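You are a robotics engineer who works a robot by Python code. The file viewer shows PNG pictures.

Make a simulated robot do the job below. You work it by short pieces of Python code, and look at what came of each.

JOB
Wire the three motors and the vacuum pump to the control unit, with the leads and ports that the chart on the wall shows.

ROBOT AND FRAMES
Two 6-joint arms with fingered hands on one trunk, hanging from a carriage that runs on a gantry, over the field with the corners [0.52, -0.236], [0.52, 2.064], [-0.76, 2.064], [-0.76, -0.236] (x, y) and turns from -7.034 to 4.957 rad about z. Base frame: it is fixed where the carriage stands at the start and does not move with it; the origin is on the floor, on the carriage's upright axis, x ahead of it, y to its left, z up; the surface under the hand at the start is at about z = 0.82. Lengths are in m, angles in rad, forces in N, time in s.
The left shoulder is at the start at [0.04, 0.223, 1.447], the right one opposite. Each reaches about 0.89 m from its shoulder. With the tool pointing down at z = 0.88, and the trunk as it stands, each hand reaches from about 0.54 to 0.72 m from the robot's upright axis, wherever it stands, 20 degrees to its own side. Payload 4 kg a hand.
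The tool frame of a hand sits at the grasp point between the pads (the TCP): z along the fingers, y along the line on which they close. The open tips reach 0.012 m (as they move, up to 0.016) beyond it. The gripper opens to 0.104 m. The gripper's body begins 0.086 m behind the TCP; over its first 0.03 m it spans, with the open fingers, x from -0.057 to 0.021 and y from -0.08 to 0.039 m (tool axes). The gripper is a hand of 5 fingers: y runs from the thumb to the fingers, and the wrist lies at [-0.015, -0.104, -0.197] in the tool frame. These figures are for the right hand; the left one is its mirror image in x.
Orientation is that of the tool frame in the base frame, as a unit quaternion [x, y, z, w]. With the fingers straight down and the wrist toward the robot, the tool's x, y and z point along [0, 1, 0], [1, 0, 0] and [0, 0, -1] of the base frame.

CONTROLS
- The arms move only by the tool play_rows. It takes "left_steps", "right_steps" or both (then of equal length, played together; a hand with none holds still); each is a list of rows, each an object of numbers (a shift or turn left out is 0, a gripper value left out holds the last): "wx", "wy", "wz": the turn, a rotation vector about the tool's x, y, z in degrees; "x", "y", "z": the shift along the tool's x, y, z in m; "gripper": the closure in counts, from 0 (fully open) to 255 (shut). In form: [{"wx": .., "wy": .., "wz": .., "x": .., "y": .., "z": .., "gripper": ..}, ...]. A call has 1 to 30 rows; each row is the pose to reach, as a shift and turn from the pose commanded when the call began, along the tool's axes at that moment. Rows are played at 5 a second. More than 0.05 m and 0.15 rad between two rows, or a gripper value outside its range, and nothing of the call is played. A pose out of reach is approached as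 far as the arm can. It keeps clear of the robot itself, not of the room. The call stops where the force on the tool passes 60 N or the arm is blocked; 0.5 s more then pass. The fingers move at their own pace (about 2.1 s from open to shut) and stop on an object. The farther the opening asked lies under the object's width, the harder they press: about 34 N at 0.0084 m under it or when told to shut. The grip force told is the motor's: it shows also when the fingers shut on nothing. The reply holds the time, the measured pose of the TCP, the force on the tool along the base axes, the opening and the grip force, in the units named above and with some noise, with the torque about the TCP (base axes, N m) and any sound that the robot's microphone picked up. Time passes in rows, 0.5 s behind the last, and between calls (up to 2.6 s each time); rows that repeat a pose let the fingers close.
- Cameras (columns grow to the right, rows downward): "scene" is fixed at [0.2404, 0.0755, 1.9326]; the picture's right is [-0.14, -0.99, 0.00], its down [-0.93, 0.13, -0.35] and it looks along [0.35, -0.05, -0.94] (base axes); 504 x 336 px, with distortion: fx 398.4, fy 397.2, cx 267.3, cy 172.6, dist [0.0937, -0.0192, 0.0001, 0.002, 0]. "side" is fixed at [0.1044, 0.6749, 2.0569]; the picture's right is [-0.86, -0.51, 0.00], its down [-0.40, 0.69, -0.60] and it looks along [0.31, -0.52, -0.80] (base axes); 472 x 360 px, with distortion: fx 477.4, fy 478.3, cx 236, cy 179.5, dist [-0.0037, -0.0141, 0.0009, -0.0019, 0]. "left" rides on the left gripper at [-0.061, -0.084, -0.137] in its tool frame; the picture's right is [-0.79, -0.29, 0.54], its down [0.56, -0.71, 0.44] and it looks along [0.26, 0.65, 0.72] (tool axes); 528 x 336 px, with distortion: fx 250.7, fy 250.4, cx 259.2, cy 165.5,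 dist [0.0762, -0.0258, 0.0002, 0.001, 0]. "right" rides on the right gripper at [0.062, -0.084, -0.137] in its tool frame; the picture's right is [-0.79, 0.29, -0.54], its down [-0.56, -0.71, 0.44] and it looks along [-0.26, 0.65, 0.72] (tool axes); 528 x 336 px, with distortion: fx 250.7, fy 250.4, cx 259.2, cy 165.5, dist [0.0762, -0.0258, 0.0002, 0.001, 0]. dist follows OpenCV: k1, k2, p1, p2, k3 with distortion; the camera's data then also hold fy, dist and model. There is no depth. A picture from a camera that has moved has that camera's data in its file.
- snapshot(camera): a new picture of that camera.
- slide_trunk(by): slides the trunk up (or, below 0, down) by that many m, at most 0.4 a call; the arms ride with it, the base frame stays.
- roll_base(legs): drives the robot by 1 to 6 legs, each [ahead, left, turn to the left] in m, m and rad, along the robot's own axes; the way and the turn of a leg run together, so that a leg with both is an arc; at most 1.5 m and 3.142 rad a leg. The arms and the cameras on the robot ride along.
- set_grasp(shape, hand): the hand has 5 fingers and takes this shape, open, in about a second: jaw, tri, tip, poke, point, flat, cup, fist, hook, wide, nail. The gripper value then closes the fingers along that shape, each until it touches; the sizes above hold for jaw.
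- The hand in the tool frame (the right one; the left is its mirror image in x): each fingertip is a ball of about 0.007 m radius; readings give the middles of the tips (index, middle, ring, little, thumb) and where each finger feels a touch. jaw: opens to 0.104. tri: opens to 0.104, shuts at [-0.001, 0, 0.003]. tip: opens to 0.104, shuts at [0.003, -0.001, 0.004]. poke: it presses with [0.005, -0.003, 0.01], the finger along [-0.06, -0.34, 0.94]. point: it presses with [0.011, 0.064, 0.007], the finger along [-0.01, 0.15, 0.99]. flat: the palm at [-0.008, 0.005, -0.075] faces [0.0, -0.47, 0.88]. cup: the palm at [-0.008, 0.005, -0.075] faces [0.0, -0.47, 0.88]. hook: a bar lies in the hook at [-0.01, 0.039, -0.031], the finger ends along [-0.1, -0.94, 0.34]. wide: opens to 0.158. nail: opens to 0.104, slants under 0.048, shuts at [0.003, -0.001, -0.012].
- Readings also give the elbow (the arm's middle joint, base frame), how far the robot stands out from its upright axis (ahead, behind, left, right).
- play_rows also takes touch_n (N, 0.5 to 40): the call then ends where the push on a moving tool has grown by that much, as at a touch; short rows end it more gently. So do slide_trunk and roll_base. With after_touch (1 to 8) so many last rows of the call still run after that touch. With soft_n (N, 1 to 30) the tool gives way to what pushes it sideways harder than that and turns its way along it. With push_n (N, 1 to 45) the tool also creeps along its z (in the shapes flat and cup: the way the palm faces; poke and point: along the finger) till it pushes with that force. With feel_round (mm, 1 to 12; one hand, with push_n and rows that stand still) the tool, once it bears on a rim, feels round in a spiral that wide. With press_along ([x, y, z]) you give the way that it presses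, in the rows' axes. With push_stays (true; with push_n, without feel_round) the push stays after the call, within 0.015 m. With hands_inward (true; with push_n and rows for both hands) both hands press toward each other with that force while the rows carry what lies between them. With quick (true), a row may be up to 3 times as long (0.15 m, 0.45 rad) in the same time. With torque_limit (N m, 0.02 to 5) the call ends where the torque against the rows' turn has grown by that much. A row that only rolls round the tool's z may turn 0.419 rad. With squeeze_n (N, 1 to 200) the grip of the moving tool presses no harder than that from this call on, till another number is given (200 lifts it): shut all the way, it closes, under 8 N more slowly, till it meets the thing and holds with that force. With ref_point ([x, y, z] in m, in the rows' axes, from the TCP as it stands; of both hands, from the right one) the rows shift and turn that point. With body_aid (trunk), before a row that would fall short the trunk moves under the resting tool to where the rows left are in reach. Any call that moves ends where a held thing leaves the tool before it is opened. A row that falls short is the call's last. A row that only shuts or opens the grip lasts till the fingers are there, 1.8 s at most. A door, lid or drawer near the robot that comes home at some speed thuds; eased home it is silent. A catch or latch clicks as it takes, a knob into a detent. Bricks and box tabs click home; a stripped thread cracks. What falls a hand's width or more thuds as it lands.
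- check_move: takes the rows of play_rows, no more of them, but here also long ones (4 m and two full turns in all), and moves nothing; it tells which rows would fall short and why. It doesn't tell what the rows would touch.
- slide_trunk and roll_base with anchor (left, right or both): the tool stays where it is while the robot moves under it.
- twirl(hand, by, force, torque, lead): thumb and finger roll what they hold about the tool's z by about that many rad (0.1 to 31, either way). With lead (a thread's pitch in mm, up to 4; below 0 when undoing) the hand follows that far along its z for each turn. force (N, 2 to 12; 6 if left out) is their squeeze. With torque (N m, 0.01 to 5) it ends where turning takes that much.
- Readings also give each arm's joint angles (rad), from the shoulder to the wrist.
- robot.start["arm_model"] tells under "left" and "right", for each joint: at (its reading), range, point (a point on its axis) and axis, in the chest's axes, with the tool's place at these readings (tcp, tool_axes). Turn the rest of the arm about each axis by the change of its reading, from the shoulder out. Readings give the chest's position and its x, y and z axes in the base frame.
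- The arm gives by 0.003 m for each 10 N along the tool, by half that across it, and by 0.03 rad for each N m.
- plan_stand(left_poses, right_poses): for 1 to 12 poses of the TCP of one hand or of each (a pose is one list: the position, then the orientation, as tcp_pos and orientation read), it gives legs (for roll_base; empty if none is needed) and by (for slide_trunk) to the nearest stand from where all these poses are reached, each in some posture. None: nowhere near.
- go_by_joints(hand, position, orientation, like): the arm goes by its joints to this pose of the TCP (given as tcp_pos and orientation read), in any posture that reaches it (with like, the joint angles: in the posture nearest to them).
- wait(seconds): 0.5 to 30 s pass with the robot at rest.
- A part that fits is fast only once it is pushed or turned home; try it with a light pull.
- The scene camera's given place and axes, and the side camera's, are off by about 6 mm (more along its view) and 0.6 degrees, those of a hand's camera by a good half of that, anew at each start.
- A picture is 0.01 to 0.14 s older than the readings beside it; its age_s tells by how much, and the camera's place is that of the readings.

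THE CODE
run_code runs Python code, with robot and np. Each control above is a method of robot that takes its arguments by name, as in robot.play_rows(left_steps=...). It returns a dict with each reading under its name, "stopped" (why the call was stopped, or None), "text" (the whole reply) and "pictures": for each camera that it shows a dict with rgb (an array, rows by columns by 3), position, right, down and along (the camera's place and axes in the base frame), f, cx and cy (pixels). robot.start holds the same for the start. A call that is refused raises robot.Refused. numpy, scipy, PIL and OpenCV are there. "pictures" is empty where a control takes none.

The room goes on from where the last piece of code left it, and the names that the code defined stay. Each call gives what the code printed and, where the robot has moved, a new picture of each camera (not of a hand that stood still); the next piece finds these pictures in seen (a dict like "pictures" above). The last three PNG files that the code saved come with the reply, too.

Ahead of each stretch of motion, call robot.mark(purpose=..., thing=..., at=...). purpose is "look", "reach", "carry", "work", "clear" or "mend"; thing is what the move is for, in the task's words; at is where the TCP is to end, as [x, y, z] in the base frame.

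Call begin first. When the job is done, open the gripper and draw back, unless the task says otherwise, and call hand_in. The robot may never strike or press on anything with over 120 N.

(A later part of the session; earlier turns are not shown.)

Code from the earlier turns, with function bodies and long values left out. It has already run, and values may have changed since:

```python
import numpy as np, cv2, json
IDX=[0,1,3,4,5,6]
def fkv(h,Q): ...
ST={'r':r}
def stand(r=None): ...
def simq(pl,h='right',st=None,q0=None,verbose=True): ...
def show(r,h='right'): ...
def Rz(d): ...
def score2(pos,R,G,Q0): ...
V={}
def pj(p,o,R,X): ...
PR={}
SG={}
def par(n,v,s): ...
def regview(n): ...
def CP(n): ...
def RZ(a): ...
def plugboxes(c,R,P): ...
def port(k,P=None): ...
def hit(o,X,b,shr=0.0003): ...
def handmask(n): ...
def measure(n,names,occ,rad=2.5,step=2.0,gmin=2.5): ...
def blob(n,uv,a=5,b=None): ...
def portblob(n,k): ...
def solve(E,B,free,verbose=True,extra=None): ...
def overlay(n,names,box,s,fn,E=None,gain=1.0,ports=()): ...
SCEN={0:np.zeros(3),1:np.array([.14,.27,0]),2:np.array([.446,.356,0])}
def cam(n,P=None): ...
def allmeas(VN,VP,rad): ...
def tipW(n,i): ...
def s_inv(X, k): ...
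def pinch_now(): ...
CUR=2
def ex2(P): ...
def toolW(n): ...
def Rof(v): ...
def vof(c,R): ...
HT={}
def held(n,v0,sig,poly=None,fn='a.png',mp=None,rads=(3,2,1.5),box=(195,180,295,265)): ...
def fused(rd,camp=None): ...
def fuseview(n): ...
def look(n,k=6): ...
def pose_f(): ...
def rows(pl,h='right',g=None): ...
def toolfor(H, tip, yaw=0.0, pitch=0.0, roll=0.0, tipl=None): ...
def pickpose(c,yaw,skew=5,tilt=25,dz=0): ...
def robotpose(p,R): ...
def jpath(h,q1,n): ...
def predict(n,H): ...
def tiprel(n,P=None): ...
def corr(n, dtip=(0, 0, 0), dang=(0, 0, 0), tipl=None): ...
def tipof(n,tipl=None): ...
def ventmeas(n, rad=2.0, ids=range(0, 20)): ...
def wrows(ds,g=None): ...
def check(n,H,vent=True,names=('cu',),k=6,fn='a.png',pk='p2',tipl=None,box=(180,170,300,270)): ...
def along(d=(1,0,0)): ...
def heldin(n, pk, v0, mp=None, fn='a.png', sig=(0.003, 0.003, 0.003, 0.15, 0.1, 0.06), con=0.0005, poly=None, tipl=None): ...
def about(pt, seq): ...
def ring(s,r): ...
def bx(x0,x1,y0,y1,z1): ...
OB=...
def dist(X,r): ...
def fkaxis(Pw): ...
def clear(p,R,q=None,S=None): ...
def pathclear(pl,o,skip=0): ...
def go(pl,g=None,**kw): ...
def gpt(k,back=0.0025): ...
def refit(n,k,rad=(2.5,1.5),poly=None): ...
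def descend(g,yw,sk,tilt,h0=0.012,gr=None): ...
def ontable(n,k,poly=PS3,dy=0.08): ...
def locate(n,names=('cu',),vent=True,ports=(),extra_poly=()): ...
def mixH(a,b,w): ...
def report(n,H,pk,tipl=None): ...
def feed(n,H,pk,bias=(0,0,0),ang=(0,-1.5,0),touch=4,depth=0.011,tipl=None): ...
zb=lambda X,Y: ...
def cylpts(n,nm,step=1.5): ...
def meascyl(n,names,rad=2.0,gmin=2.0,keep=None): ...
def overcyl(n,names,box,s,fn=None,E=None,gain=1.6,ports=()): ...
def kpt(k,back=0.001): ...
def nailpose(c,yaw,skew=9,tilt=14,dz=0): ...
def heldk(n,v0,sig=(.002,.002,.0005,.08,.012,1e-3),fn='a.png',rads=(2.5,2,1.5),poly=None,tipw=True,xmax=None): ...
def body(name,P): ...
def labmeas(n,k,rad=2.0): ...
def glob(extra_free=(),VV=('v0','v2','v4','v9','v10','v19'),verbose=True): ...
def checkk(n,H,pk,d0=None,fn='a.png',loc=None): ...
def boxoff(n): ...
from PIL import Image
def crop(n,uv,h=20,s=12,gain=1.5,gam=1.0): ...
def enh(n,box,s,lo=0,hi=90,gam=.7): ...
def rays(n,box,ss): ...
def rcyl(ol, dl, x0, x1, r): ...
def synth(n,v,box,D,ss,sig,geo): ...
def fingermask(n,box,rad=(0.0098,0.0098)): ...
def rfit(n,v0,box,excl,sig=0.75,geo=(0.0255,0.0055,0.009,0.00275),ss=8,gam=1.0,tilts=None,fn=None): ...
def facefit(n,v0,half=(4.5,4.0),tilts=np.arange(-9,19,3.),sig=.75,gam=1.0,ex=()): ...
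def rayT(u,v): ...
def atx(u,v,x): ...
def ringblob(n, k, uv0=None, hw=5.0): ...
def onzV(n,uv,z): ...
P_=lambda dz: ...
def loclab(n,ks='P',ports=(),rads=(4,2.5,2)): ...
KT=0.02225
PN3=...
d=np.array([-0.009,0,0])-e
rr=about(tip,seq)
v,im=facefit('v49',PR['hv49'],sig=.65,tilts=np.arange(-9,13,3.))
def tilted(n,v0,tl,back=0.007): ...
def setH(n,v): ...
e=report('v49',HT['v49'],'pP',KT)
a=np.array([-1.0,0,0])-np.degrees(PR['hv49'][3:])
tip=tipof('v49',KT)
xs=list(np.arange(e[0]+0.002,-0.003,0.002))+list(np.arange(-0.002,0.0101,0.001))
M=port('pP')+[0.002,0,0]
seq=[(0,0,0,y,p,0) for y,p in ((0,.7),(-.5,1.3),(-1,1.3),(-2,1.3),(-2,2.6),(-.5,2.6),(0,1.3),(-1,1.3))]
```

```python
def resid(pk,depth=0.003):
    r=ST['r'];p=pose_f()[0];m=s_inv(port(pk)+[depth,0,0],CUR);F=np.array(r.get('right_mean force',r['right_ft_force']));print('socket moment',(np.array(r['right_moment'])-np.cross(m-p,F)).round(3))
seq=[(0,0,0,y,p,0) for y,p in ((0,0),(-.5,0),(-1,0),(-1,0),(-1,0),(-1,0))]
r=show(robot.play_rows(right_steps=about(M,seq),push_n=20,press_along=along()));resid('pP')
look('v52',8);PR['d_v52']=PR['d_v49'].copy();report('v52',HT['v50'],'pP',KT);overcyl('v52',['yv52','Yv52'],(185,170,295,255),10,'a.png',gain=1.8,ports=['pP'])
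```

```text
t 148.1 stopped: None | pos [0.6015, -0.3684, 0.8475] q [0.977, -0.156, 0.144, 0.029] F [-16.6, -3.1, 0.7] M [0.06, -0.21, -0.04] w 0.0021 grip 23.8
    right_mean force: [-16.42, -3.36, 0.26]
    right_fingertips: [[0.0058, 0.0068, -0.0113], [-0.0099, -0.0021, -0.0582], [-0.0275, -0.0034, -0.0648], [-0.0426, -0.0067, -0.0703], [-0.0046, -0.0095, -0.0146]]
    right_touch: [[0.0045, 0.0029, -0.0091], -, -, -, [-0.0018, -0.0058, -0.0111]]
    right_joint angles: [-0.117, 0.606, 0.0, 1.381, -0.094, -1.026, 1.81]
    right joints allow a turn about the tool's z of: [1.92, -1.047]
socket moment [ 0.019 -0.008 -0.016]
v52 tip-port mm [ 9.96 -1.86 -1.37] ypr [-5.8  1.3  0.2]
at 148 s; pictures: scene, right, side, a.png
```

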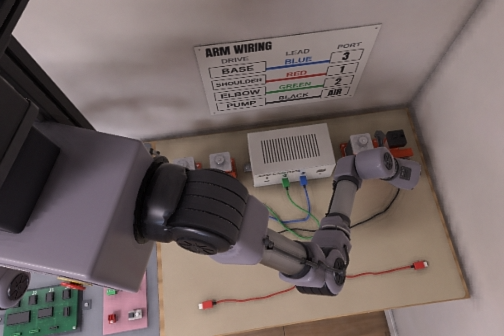

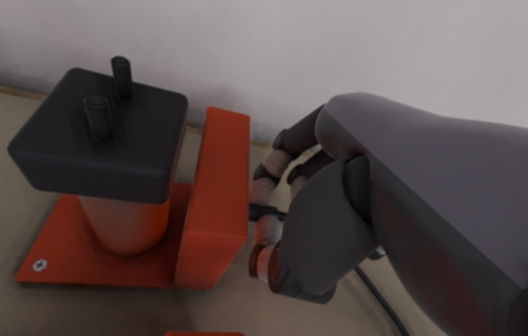

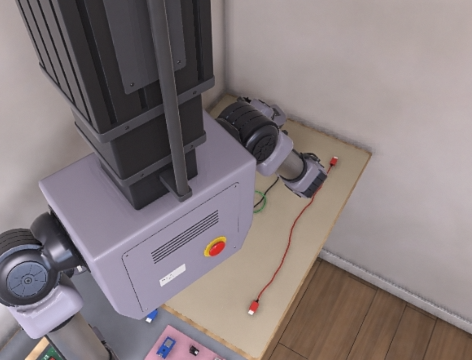

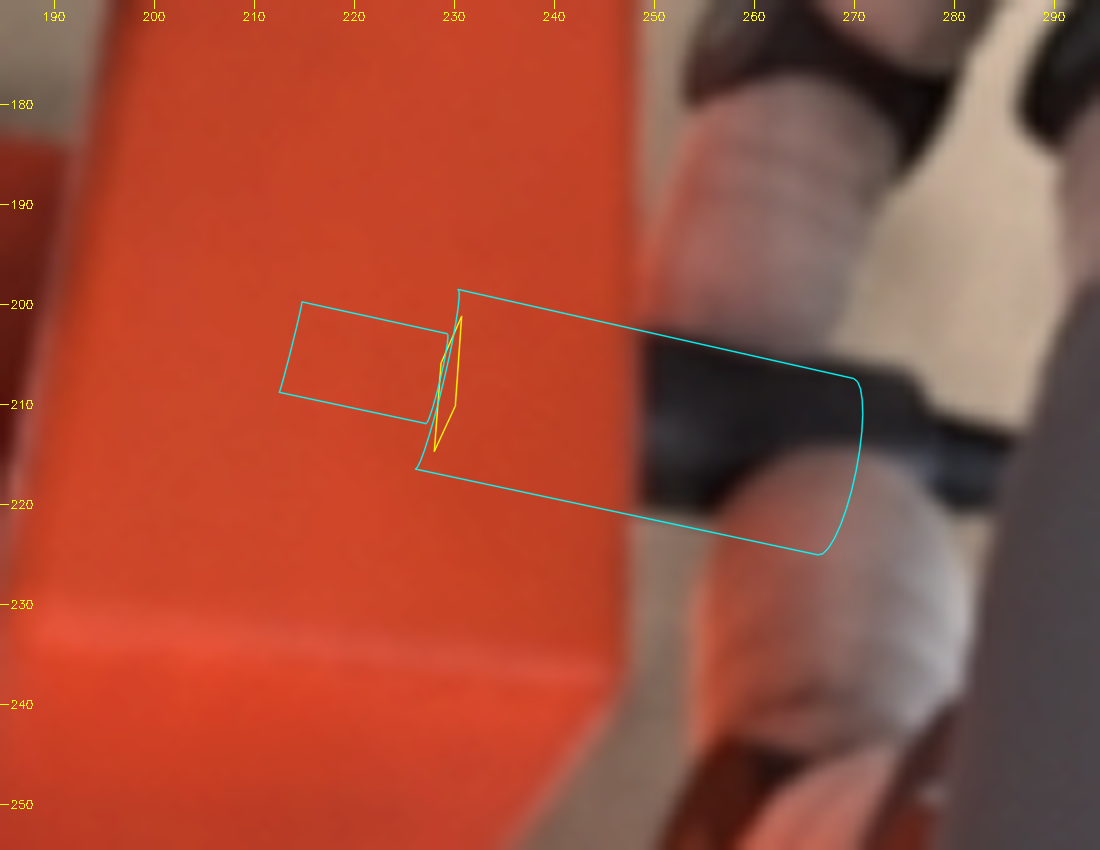

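```python
ims=[]
for n in ['v49','v50','v51','v52']:
    PR['d_'+n]=SG['d_'+n][0].copy()
    locate(n,names=('bP',),vent=False,extra_poly=[[(205,190),(300,190),(300,226),(205,226)],[(244,226),(300,226),(300,300),(240,300)]] if n!='v52' else [[(240,150),(300,150),(300,226),(240,226)],[(251,226),(300,226),(300,300),(249,300)]])
    ims.append(overlay(n,['bP'],(215,190,295,235),10,None,None,1.8,['pP']))
Image.fromarray(np.vstack([np.hstack(ims[:2]),np.hstack(ims[2:])])).save('a.png')
ims=[]
for n in ['v35','v37','v38','v39']:
    PR['d_'+n]=SG['d_'+n][0].copy()
    locate(n,names=('bP',),vent=False,extra_poly=[[(215,190),(300,190),(300,226),(215,226)],[(244,226),(300,226),(300,300),(240,300)]])
    ims.append(overlay(n,['bP'],(215,190,295,235),10,None,None,1.8,['pP']))
Image.fromarray(np.vstack([np.hstack(ims[:2]),np.hstack(ims[2:])])).save('b.png')
```

```text
v49 d mm [ 0.3  0.7 -0.1] sd [0.16 0.2  0.18] port resid []
v50 d mm [ 0.1  0.8 -0.2] sd [0.16 0.22 0.19] port resid []
v51 d mm [ 0.9  0.1 -0.3] sd [0.16 0.23 0.19] port resid []
v52 d mm [-0.   0.1 -0.3] sd [0.16 0.24 0.19] port resid []
v35 d mm [0.5 1.  0.1] sd [0.17 0.22 0.18] port resid []
v37 d mm [ 0.3  0.  -0.1] sd [0.17 0.23 0.19] port resid []
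v38 d mm [ 0.5  0.1 -0.2] sd [0.16 0.23 0.19] port resid []
v39 d mm [ 0.1 -0.1 -0.3] sd [0.16 0.23 0.19] port resid []
at 148 s; pictures: a.png, b.png
```

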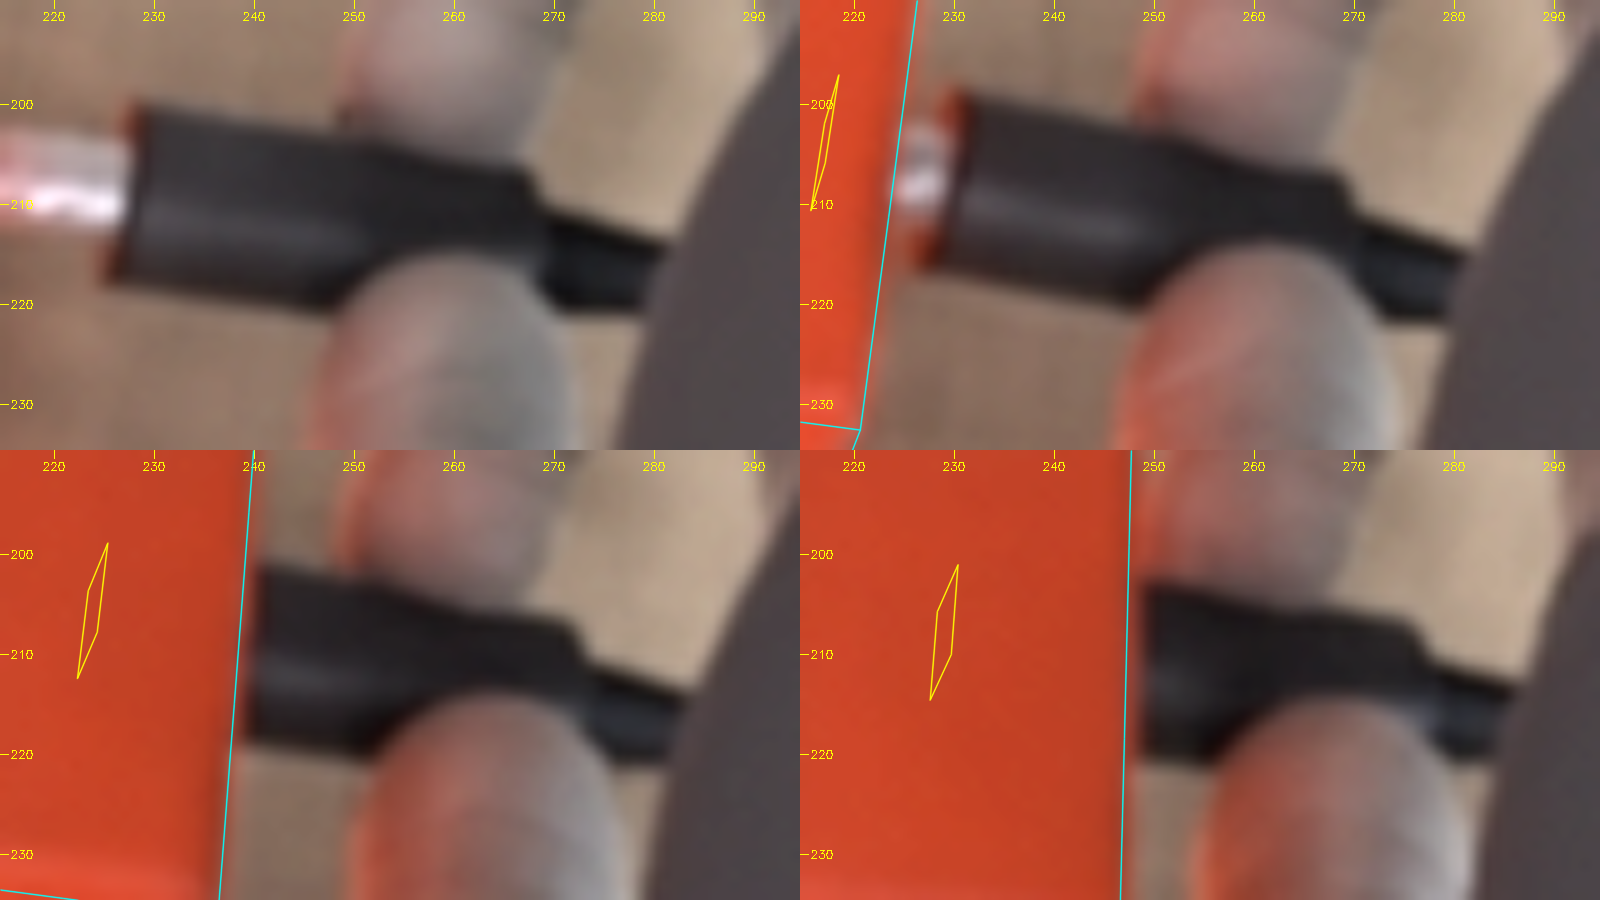

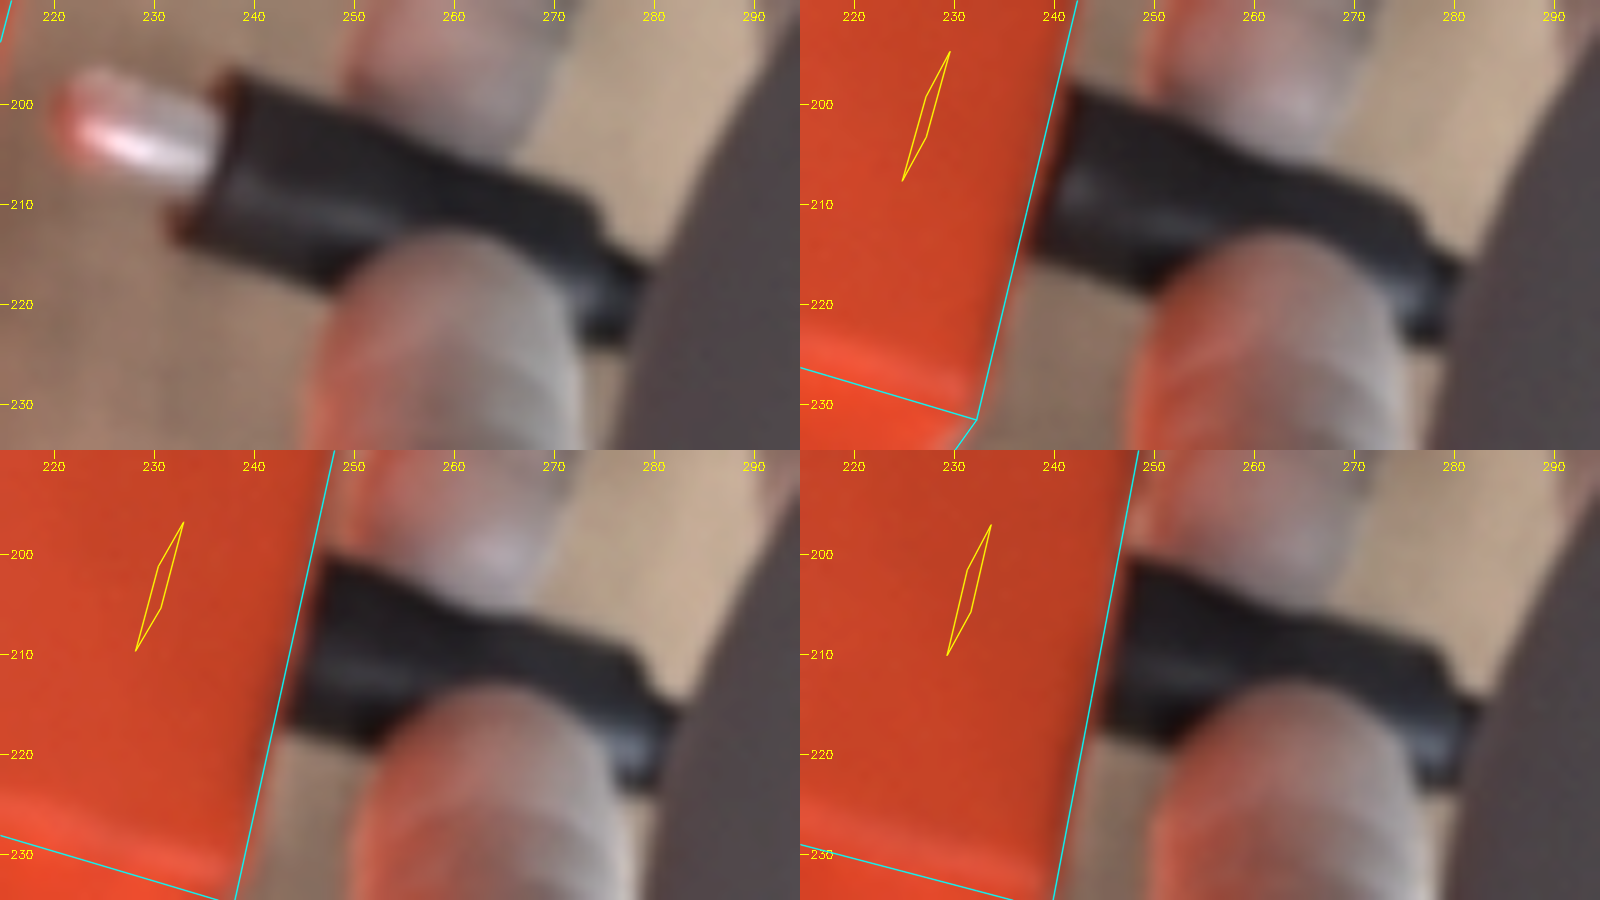

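```python
seq=[(0,0,0,y,p,0) for y,p in ((0,0),(-.4,0),(-.8,0),(-1.2,0),(-1.2,0),(-1.2,0))]
r=show(robot.play_rows(right_steps=about(M,seq),push_n=23,press_along=along(),squeeze_n=36));resid('pP')
n='v53';look(n,8);locate(n,names=('bP',),vent=False,extra_poly=[[(240,150),(300,150),(300,226),(240,226)],[(255,226),(300,226),(300,300),(253,300)]])
report(n,HT['v50'],'pP',KT);overlay(n,['bP'],(205,170,305,255),10,'a.png',None,1.8,['pP']);print(pj(V[n],*cam(n),port('pP')[None]))
```

```text
t 149.5 stopped: None | pos [0.6046, -0.369, 0.8477] q [0.975, -0.166, 0.142, 0.034] F [-20.9, -4.4, 0.5] M [0.06, -0.22, -0.14] w 0.0008 grip 34.4
    right_mean force: [-20.22, -4.64, 1.28]
    right_fingertips: [[0.0058, 0.0068, -0.0113], [-0.0099, -0.0021, -0.0582], [-0.0275, -0.0034, -0.0648], [-0.0426, -0.0067, -0.0703], [-0.0071, -0.0087, -0.0146]]
    right_touch: [[0.0042, 0.0031, -0.0102], -, -, -, [-0.0053, -0.0036, -0.0115]]
    right_joint angles: [-0.093, 0.588, 0.0, 1.365, -0.119, -1.045, 1.817]
    right joints allow a turn about the tool's z of: [1.745, -1.047]
socket moment [ 0.002  0.038 -0.12 ]
v53 d mm [-0.1  0.2 -0.5] sd [0.2  0.25 0.2 ] port resid []
v53 tip-port mm [13.58 -2.75 -1.39] ypr [-7.   1.6 -0.2]
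[[235.1962 209.621 ]]
at 150 s; pictures: scene, right, side, a.png
```

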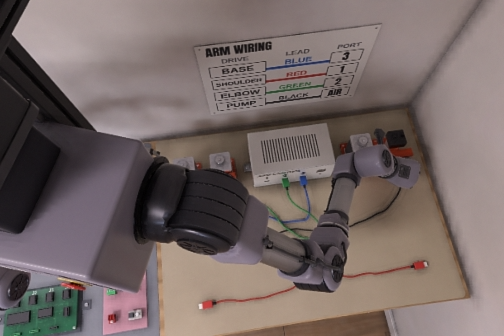

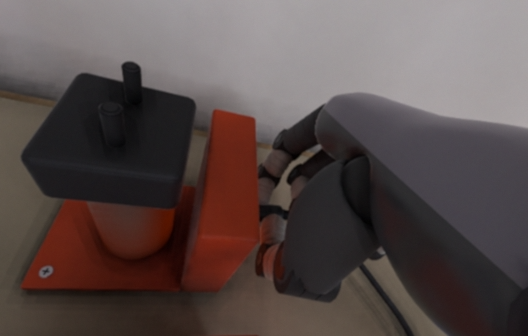

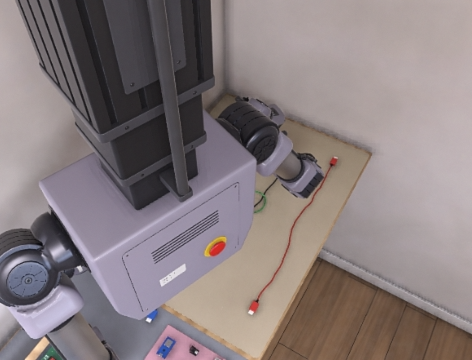

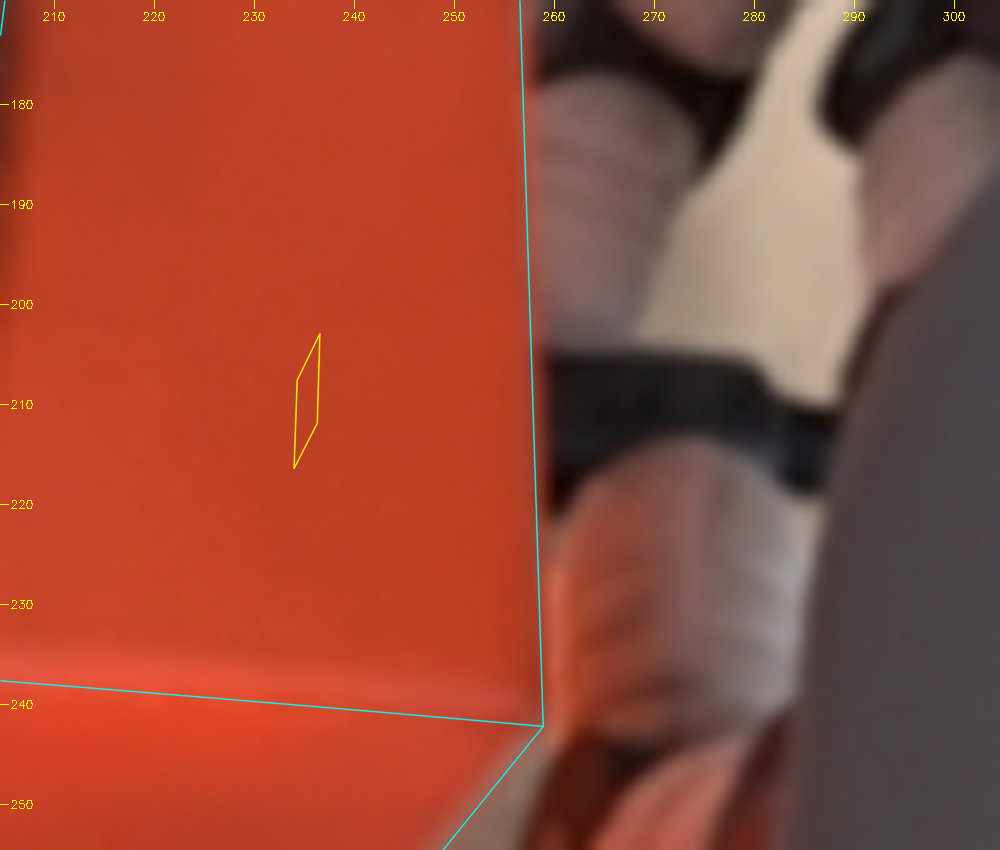

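```python
seq=[(0,dy*1e-3,0,y,0,0) for dy,y in ((.4,-.4),(.8,-.8),(1.2,-1.2),(1.6,-1.6),(2,-2),(2,-2))]
r=show(robot.play_rows(right_steps=about(M,seq),push_n=22,press_along=along()));resid('pP')
n='v54';look(n,8);locate(n,names=('bP',),vent=False,extra_poly=[[(245,150),(300,150),(300,226),(245,226)],[(262,226),(300,226),(300,300),(260,300)]])
report(n,HT['v50'],'pP',KT);overlay(n,['bP'],(205,170,305,255),10,'a.png',None,1.8,['pP']);print(pj(V[n],*cam(n),port('pP')[None]))
```

```text
t 150.9 stopped: None | pos [0.6069, -0.3681, 0.8491] q [0.973, -0.181, 0.139, 0.037] F [-19.6, -8.0, 2.7] M [0.08, -0.21, -0.16] w 0.0003 grip 34.0
    right_fingertips: [[0.0058, 0.0068, -0.0113], [-0.0099, -0.0021, -0.0582], [-0.0275, -0.0034, -0.0648], [-0.0426, -0.0067, -0.0703], [-0.0071, -0.0072, -0.0149]]
    right_touch: [[0.0044, 0.0041, -0.0101], -, -, -, [-0.0049, -0.0026, -0.0105]]
    right_joint angles: [-0.075, 0.574, 0.0, 1.36, -0.136, -1.077, 1.833]
    right joints allow a turn about the tool's z of: [1.92, -1.047]
socket moment [-0.011  0.039 -0.084]
v54 d mm [-0.1  0.1 -0.3] sd [0.2  0.25 0.21] port resid []
v54 tip-port mm [16.27 -2.99 -0.48] ypr [-8.8  1.8 -0.2]
[[239.27   210.4612]]
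at 151 s; pictures: scene, side, a.png
```

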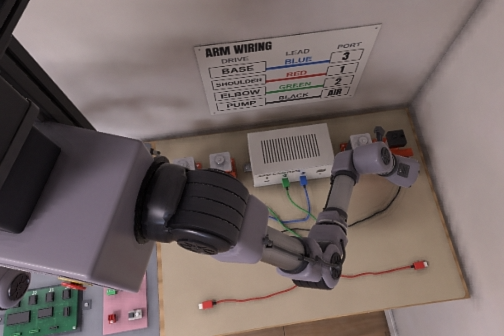

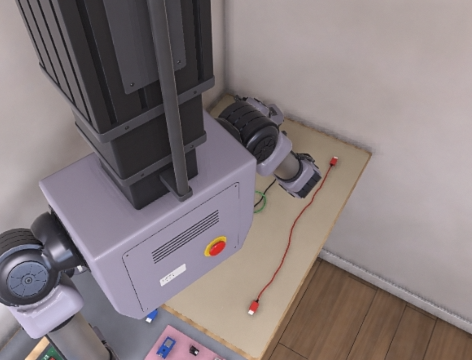

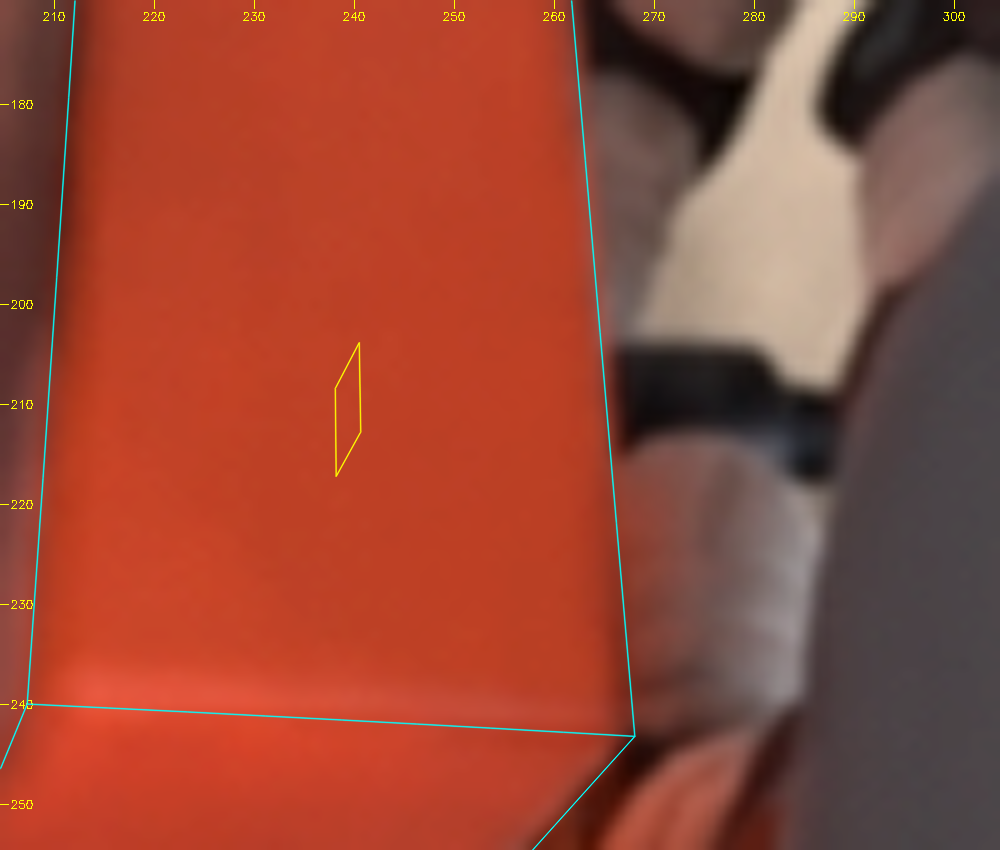

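```python
seq=[(0,dy*1e-3,dz*1e-3,y,0,0) for dy,dz,y in ((.3,-.2,-.2),(.6,-.4,-.4),(.9,-.6,-.6),(1.2,-.6,-.8),(1.2,-.6,-.8))]
r=show(robot.play_rows(right_steps=about(M,seq),push_n=22,press_along=along()));resid('pP',0.005)
n='v55';look(n,8);locate(n,names=('bP',),vent=False,extra_poly=[[(245,150),(300,150),(300,226),(245,226)],[(266,226),(300,226),(300,300),(262,300)]])
report(n,HT['v50'],'pP',KT);overlay(n,['bP'],(205,170,305,255),10,'a.png',None,1.8,['pP']);print(pj(V[n],*cam(n),port('pP')[None]))
```

```text
t 152.1 stopped: None | pos [0.6093, -0.368, 0.848] q [0.971, -0.19, 0.141, 0.039] F [-21.0, -8.2, 3.1] M [0.1, -0.2, -0.14] w 0.0 grip 34.3
    right_fingertips: [[0.0066, 0.0068, -0.0123], [-0.0099, -0.0021, -0.0582], [-0.0275, -0.0034, -0.0648], [-0.0426, -0.0067, -0.0703], [-0.0071, -0.0072, -0.0149]]
    right_touch: [[0.0039, 0.0045, -0.0104], -, -, -, [-0.0058, -0.0033, -0.0108]]
    right_joint angles: [-0.065, 0.562, 0.0, 1.354, -0.154, -1.087, 1.848]
    right joints allow a turn about the tool's z of: [1.745, -1.047]
    heard: snap
socket moment [-0.003  0.103 -0.035]
v55 d mm [ 0.3 -0.5  0.5] sd [0.21 0.26 0.21] port resid []
v55 tip-port mm [17.98 -3.25 -0.6 ] ypr [-9.9  1.5 -0.5]
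[[242.1442 210.4328]]
at 152 s; pictures: scene, side, a.png
```

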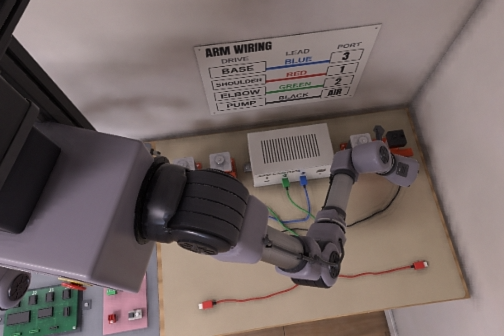

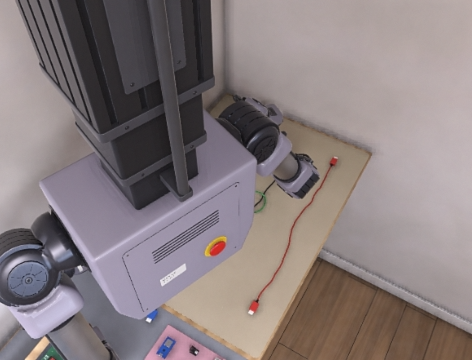

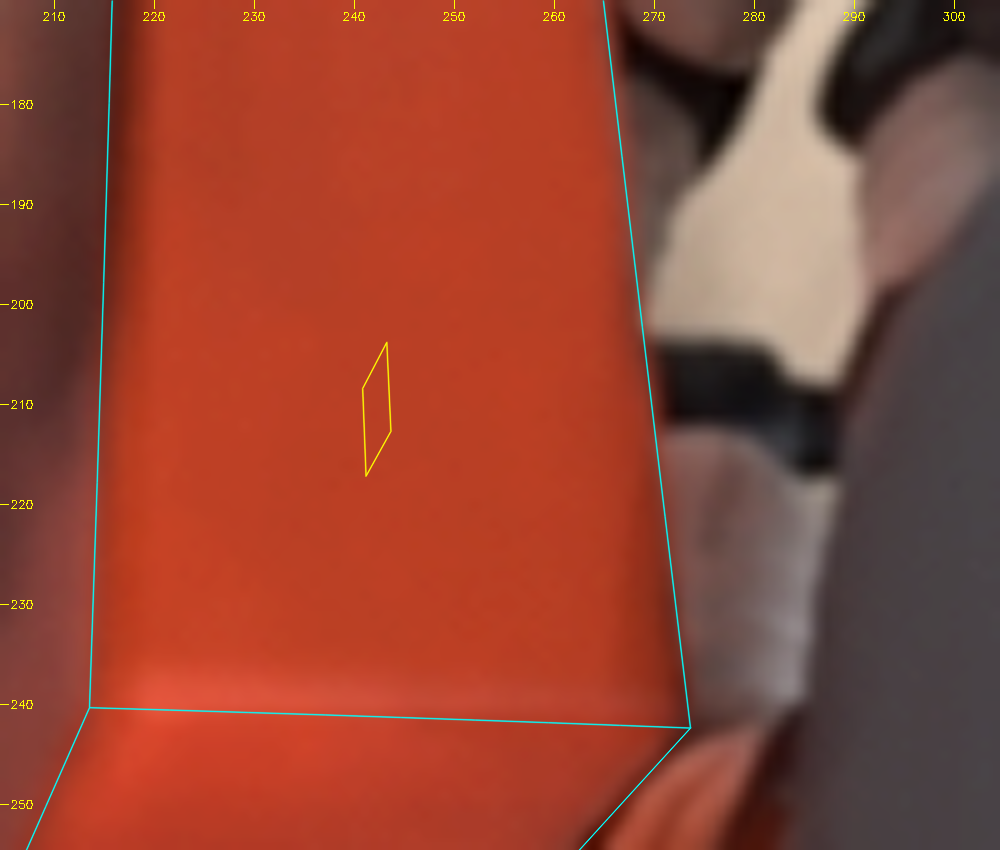

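```python
robot.mark(purpose='work',thing='light pull on the black plug in the PUMP port',at=[0.603,-0.369,0.848])
seq=[(0,dy*1e-3,0,y,0,0) for dy,y in ((-.7,.5),(-1.4,1),(-2.1,1.5),(-2.8,2),(-2.8,2),(-2.8,2),(-2.8,2))]
r=show(robot.play_rows(right_steps=about(M,seq),push_n=2.5,press_along=along((-1,0,0)),squeeze_n=22));resid('pP',0.005)
n='v56';look(n,8);locate(n,names=('bP',),vent=False,extra_poly=[[(240,150),(300,150),(300,226),(240,226)],[(250,226),(300,226),(300,300),(248,300)]])
overlay(n,['bP'],(205,170,305,255),10,'a.png',None,1.8,['pP']);print(pj(V[n],*cam(n),port('pP')[None]))
```

```text
t 153.7 stopped: None | pos [0.6057, -0.3683, 0.8492] q [0.973, -0.171, 0.149, 0.034] F [4.5, -2.3, -0.6] M [0.03, 0.03, -0.05] w 0.0014 grip 21.7
    right_mean force: [5.76, -2.18, -0.32]
    right_fingertips: [[0.0057, 0.0066, -0.0108], [-0.0099, -0.0021, -0.0582], [-0.0275, -0.0034, -0.0648], [-0.0426, -0.0067, -0.0703], [-0.0057, -0.0098, -0.0138]]
    right_touch: [[0.0038, 0.0029, -0.0087], -, -, -, [-0.0034, -0.005, -0.0097]]
    right_joint angles: [-0.117, 0.599, 0.0, 1.386, -0.113, -1.044, 1.845]
    right joints allow a turn about the tool's z of: [1.92, -1.047]
socket moment [ 0.006 -0.041  0.008]
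v56 d mm [0.7 0.5 0.1] sd [0.2  0.26 0.2 ] port resid []
[[235.1461 208.7421]]
at 154 s; pictures: scene, right, left, side, a.png
```

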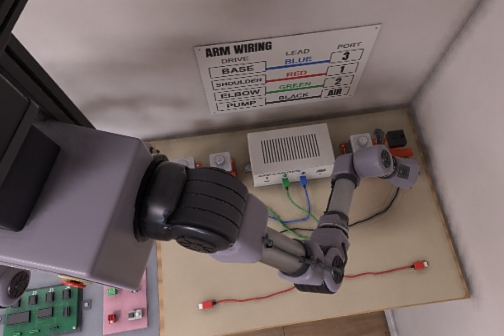

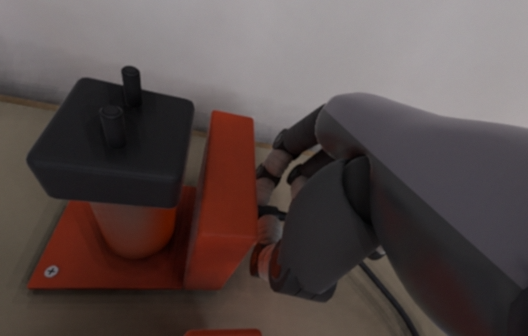

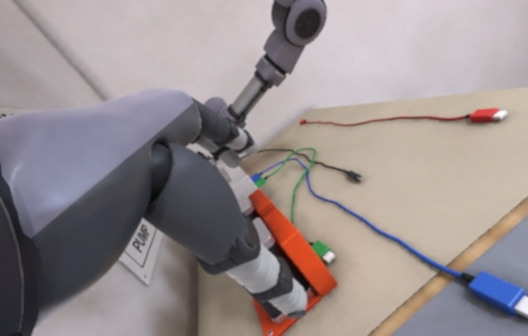

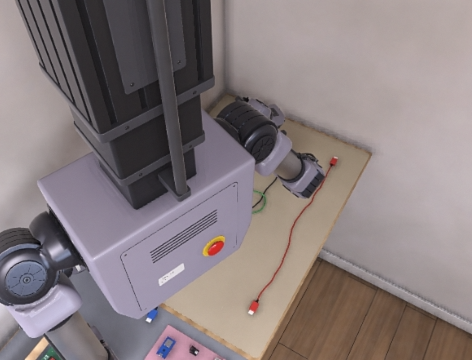

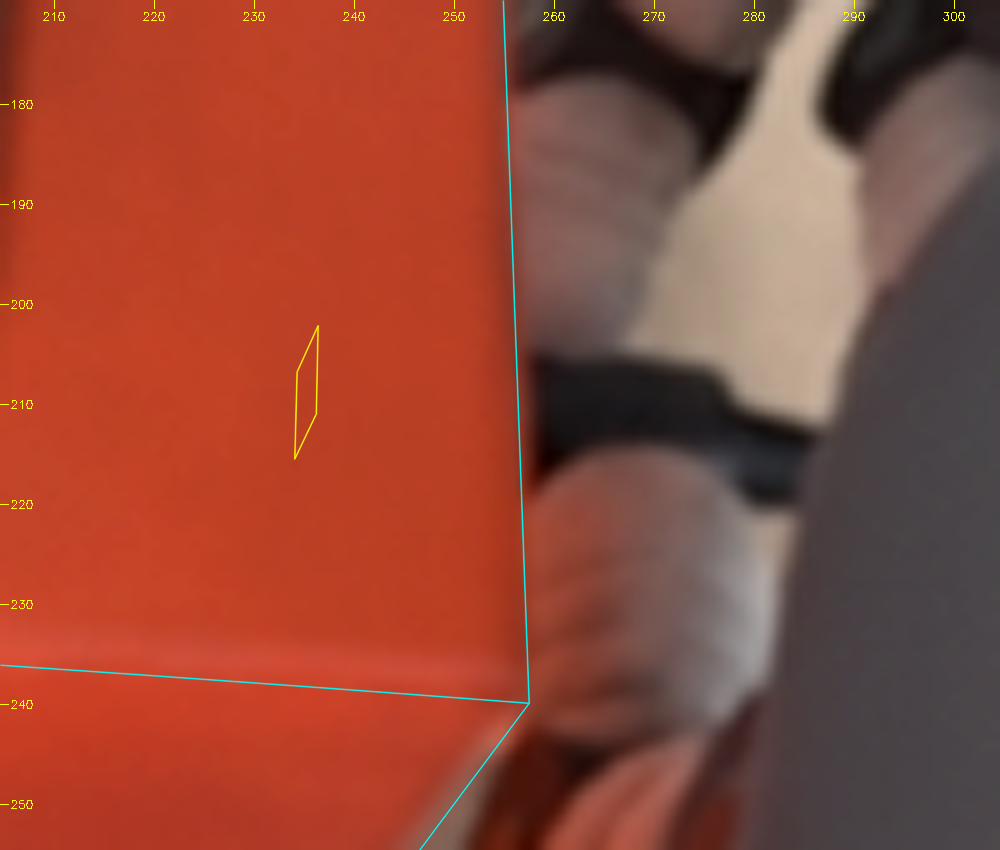

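```python
print(stand(),OB.keys(),IDX)
print({k:(np.round(a,3).tolist(),np.round(b,3).tolist()) for k,(a,b) in OB.items()})
g,yw=gpt('rdR');print(g,yw,PR['grdR'])
Hn=HT['v21']
S0=stand();qn=np.array(ST['r']['right_joint angles'])[IDX];print(qn)
def poses_red(sk=5,tilt=24):
    P=[pickpose(g,yw,sk,tilt,0),pickpose(g,yw,sk,tilt,0.04)]
    for d in (-0.04,0.009): P.append(toolfor(Hn,port('pS')+[d,0,0],0,0,0))
    P.append(toolfor(Hn,port('pS')+[0.009,0,0],-6,0,0))
    return P
G=np.array([[x,y,h,S0[3]] for x in np.arange(0.36,0.521,0.02) for y in np.arange(0.30,0.52,0.02) for h in np.arange(-0.6,-0.1,0.04)]+[S0])
for sk in (5,0):
    sc=np.full(len(G),9.);Q0=np.tile(np.array([0.3,0.4,1.5,-0.3,-1.2,2.7]),(len(G),1));Qs=[]
    for i,(p,R) in enumerate(poses_red(sk)):
        if i==2: Q0=np.tile(qn,(len(G),1))
        s,Q=score2(p,R,G,Q0);Q0=Q;sc=np.minimum(sc,s);Qs.append(Q)
    cost=np.linalg.norm(G[:,:2]-S0[:2],axis=1)+0.4*np.abs(G[:,2]-S0[2])
    print('sk',sk,'now',sc[-1],Qs[0][-1].round(2))
    for th in (0.1,0.15,0.2,0.25):
        ok=np.where(sc>th)[0]
        if len(ok): j=ok[cost[ok].argmin()];print(th,G[j].round(3),sc[j].round(2),Qs[0][j].round(2),Qs[3][j].round(2))
```

```text
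[ 0.4468  0.3554 -0.3654  1.3815] dict_keys(['cu', 'S', 'Sm', 'Ss', 'P', 'Pm', 'E', 'Em', 'Es', 'B', 'Bm', 'Bs', 'wallR', 'wallB', 'wedge']) [0, 1, 3, 4, 5, 6]
{'cu': ([0.62, -0.18, 0.0], [0.748, 0.048, 0.92]), 'S': ([0.62, -0.301, 0.0], [0.645, -0.229, 0.903]), 'Sm': ([0.646, -0.293, 0.0], [0.704, -0.237, 0.922]), 'Ss': ([0.663, -0.277, 0.0], [0.687, -0.253, 0.938]), 'P': ([0.62, -0.401, 0.0], [0.645, -0.329, 0.903]), 'Pm': ([0.65, -0.39, 0.0], [0.7, -0.34, 0.95]), 'E': ([0.62, 0.099, 0.0], [0.645, 0.171, 0.903]), 'Em': ([0.646, 0.107, 0.0], [0.704, 0.163, 0.922]), 'Es': ([0.663, 0.123, 0.0], [0.687, 0.147, 0.938]), 'B': ([0.62, 0.199, 0.0], [0.645, 0.271, 0.903]), 'Bm': ([0.646, 0.207, 0.0], [0.704, 0.263, 0.922]), 'Bs': ([0.663, 0.223, 0.0], [0.687, 0.247, 0.938]), 'wallR': ([-2.0, -2.0, 0.0], [2.0, -0.482, 3.0]), 'wallB': ([0.827, -2.0, 0.0], [2, 2, 3]), 'wedge': ([0.548, 0.524, 0.0], [0.682, 0.85, 0.95])}
[ 0.3335 -0.3575  0.8285] -87.97603361511874 [ 0.3332 -0.3587 -1.5355]
[-0.117  0.599  1.386 -0.113 -1.044  1.845]
sk 5 now -1.0 [-0.53  0.85  1.47  0.34 -1.46  3.  ]
0.1 [ 0.42   0.38  -0.44   1.382] 0.1 [-0.21  0.71  1.29  0.14 -1.52  2.84] [-0.14  0.44  1.62 -0.17 -1.1   1.76]
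0.15 [ 0.44   0.36  -0.52   1.382] 0.18 [-0.17  0.65  1.33  0.04 -1.54  2.78] [-0.12  0.34  1.65 -0.23 -1.1   1.66]
0.2 [ 0.44   0.36  -0.56   1.382] 0.26 [-0.1   0.6   1.3  -0.03 -1.55  2.72] [-0.07  0.29  1.63 -0.25 -1.09  1.59]
0.25 [ 0.44   0.36  -0.56   1.382] 0.26 [-0.1   0.6   1.3  -0.03 -1.55  2.72] [-0.07  0.29  1.63 -0.25 -1.09  1.59]
sk 0 now -1.0 [-0.58  0.86  1.5   0.31 -1.41  3.  ]
0.1 [ 0.44   0.36  -0.48   1.382] 0.12 [-0.3   0.71  1.4   0.1  -1.48  2.81] [-0.18  0.39  1.68 -0.21 -1.1   1.73]
0.15 [ 0.44   0.36  -0.52   1.382] 0.21 [-0.22  0.66  1.37  0.03 -1.49  2.74] [-0.12  0.34  1.65 -0.23 -1.1   1.66]
0.2 [ 0.44   0.36  -0.52   1.382] 0.21 [-0.22  0.66  1.37  0.03 -1.49  2.74] [-0.12  0.34  1.65 -0.23 -1.1   1.66]
0.25 [ 0.44   0.36  -0.56   1.382] 0.3 [-0.15  0.61  1.34 -0.03 -1.49  2.68] [-0.07  0.29  1.63 -0.25 -1.09  1.59]
at 154 s; pictures: none, as the robot has not moved
```

```python
def leftpts(S,q=None):
    q=np.array(ST['r']['left_joint angles'])[IDX] if q is None else q
    p,R,Ps,As=fkv('left',np.array([q]));Rb=RZ(S[2]);c=S[[0,1,3]];p=Rb@p[0]+c;R=Rb@R[0];Ps=Ps[0]@Rb.T+c
    tips=np.array(ST['r']['left_fingertips'])@R.T+p
    body_=np.array([[0,0.03,-0.07],[0.04,0.03,-0.07],[0,-0.055,-0.04],[0.015,-0.05,-0.13],[-0.062,-0.085,-0.138]])@R.T+p
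    return dict(tips=dist(tips,0.008),hand=dist(body_,0.025),arm=dist(Ps[2:],0.055)),p,tips
S1=S0.copy();S1[2]=-0.555
for t in np.linspace(0,1,4): print(leftpts(S0+(S1-S0)*t)[:2])
print(leftpts(S1)[2].round(3))
print(SCEN,SG['s2'])
```

```text
({'tips': ('Bs', np.float64(0.071)), 'hand': ('wedge', np.float64(0.088)), 'arm': ('wallB', np.float64(0.05))}, array([0.6369, 0.3336, 0.9809]))
({'tips': ('Bs', np.float64(0.068)), 'hand': ('wedge', np.float64(0.092)), 'arm': ('wallB', np.float64(0.041))}, array([0.6352, 0.3217, 0.9809]))
({'tips': ('Bs', np.float64(0.068)), 'hand': ('wedge', np.float64(0.097)), 'arm': ('wallB', np.float64(0.033))}, array([0.6326, 0.3098, 0.9809]))
({'tips': ('Bs', np.float64(0.071)), 'hand': ('Bm', np.float64(0.088)), 'arm': ('wallB', np.float64(0.026))}, array([0.6294, 0.2982, 0.9809]))
[[0.596 0.259 1.009]
 [0.613 0.248 1.009]
 [0.632 0.238 1.01 ]
 [0.66  0.236 1.022]
 [0.653 0.342 0.948]]
{0: array([0., 0., 0.]), 1: array([0.14, 0.27, 0.  ]), 2: array([0.446, 0.356, 0.   ])} (array([0., 0., 0.]), array([0.001, 0.001, 0.002]))
at 154 s; pictures: none, as the robot has not moved
```

```python
S1=np.array([0.425,0.365,-0.53,S0[3]]);print(leftpts(S1)[:2])
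Q0=np.array([[0.,0.6,1.3,0,-1.5,2.7]])
for i,(p,R) in enumerate(poses_red(5)):
    if i==2:Q0=qn[None]
    s,Q=score2(p,R,S1[None],Q0);Q0=Q;print(s.round(2),Q.round(2))
p0,R0=pose_f()
p1=np.array([0.565,-0.355,0.890]);R1=Rz(-16)@R0
robot.mark(purpose='clear',thing='black plug in the PUMP port',at=[float(x) for x in p1])
pl=[(p0+[-.001,0.0005,0],R0),(p0+[-.004,0.0005,0.001],R0),(p0+[-.008,0.0005,0.008],R0),(p0+[-.014,.002,.02],Rz(-3)@R0),(p0+[-.024,.006,.032],Rz(-8)@R0),(p1+[.005,-.002,-.002],Rz(-14)@R0),(p1,R1)]
o=simq(pl);pathclear(pl,o,2);rr=rows(pl)
for x,gg in zip(rr,(218,218,216,210,200,190,180)): x['gripper']=gg
print(robot.check_move(right_steps=rr)['text'][:200])
r=show(robot.play_rows(right_steps=rr))
look('v57',4);Image.fromarray(V['v57']['rgb']).resize((1584,1008),Image.LANCZOS).save('a.png')
```

```text
({'tips': ('Bs', np.float64(0.078)), 'hand': ('wedge', np.float64(0.097)), 'arm': ('wallB', np.float64(0.05))}, array([0.609 , 0.3124, 0.9809]))
[0.26] [[-0.1   0.61  1.28 -0.01 -1.55  2.74]]
[0.24] [[-0.16  0.69  1.44  0.08 -1.66  2.76]]
[0.62] [[-0.2   0.41  1.7  -0.18 -1.07  1.69]]
[0.51] [[-0.06  0.3   1.6  -0.25 -1.1   1.62]]
[0.47] [[-0.04  0.26  1.59 -0.32 -1.16  1.71]]
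right 7 rows; max err 0.0000 min margin 0.64 end q [-0.21  0.68  1.6  -0.06 -1.37  2.1 ] joints min y -0.278 max x 0.572 min z 0.989 elbow [ 0.3  -0.06  1.11] wrist [ 0.57 -0.22  1.07]
clearance {'wrist': ('S', 0.064), 'cam': ('Ss', 0.056), 'thumb': ('P', 0.006), 'fing': ('P', 0.021), 'fore': ('cu', 0.04)}
every row is in reach
right fingertips at the last pose, as now bent (base frame): [[0.56, -0.361, 0.902], [0.542, -0.336, 0.942], [0.528, -0.324, 0.943], [0.517, -0.312, 0.943], [0.561, -0.341, 0.901
t 155.6 stopped: None | pos [0.5622, -0.3535, 0.8893] q [0.941, -0.304, 0.142, 0.056] F [0.4, 0.2, 0.4] M [-0.01, 0.01, -0.03] w 0.03 grip 0.1
    right_fingertips: [[0.0086, 0.0207, -0.0121], [-0.0102, -0.0037, -0.0474], [-0.0252, -0.0066, -0.0546], [-0.0415, -0.0099, -0.0628], [0.0005, -0.0235, -0.0136]]
    right_joint angles: [-0.218, 0.675, 0.0, 1.597, -0.066, -1.36, 2.108]
    right joints allow a turn about the tool's z of: [1.396, -1.222]
at 156 s; pictures: scene, right, side, a.png
```

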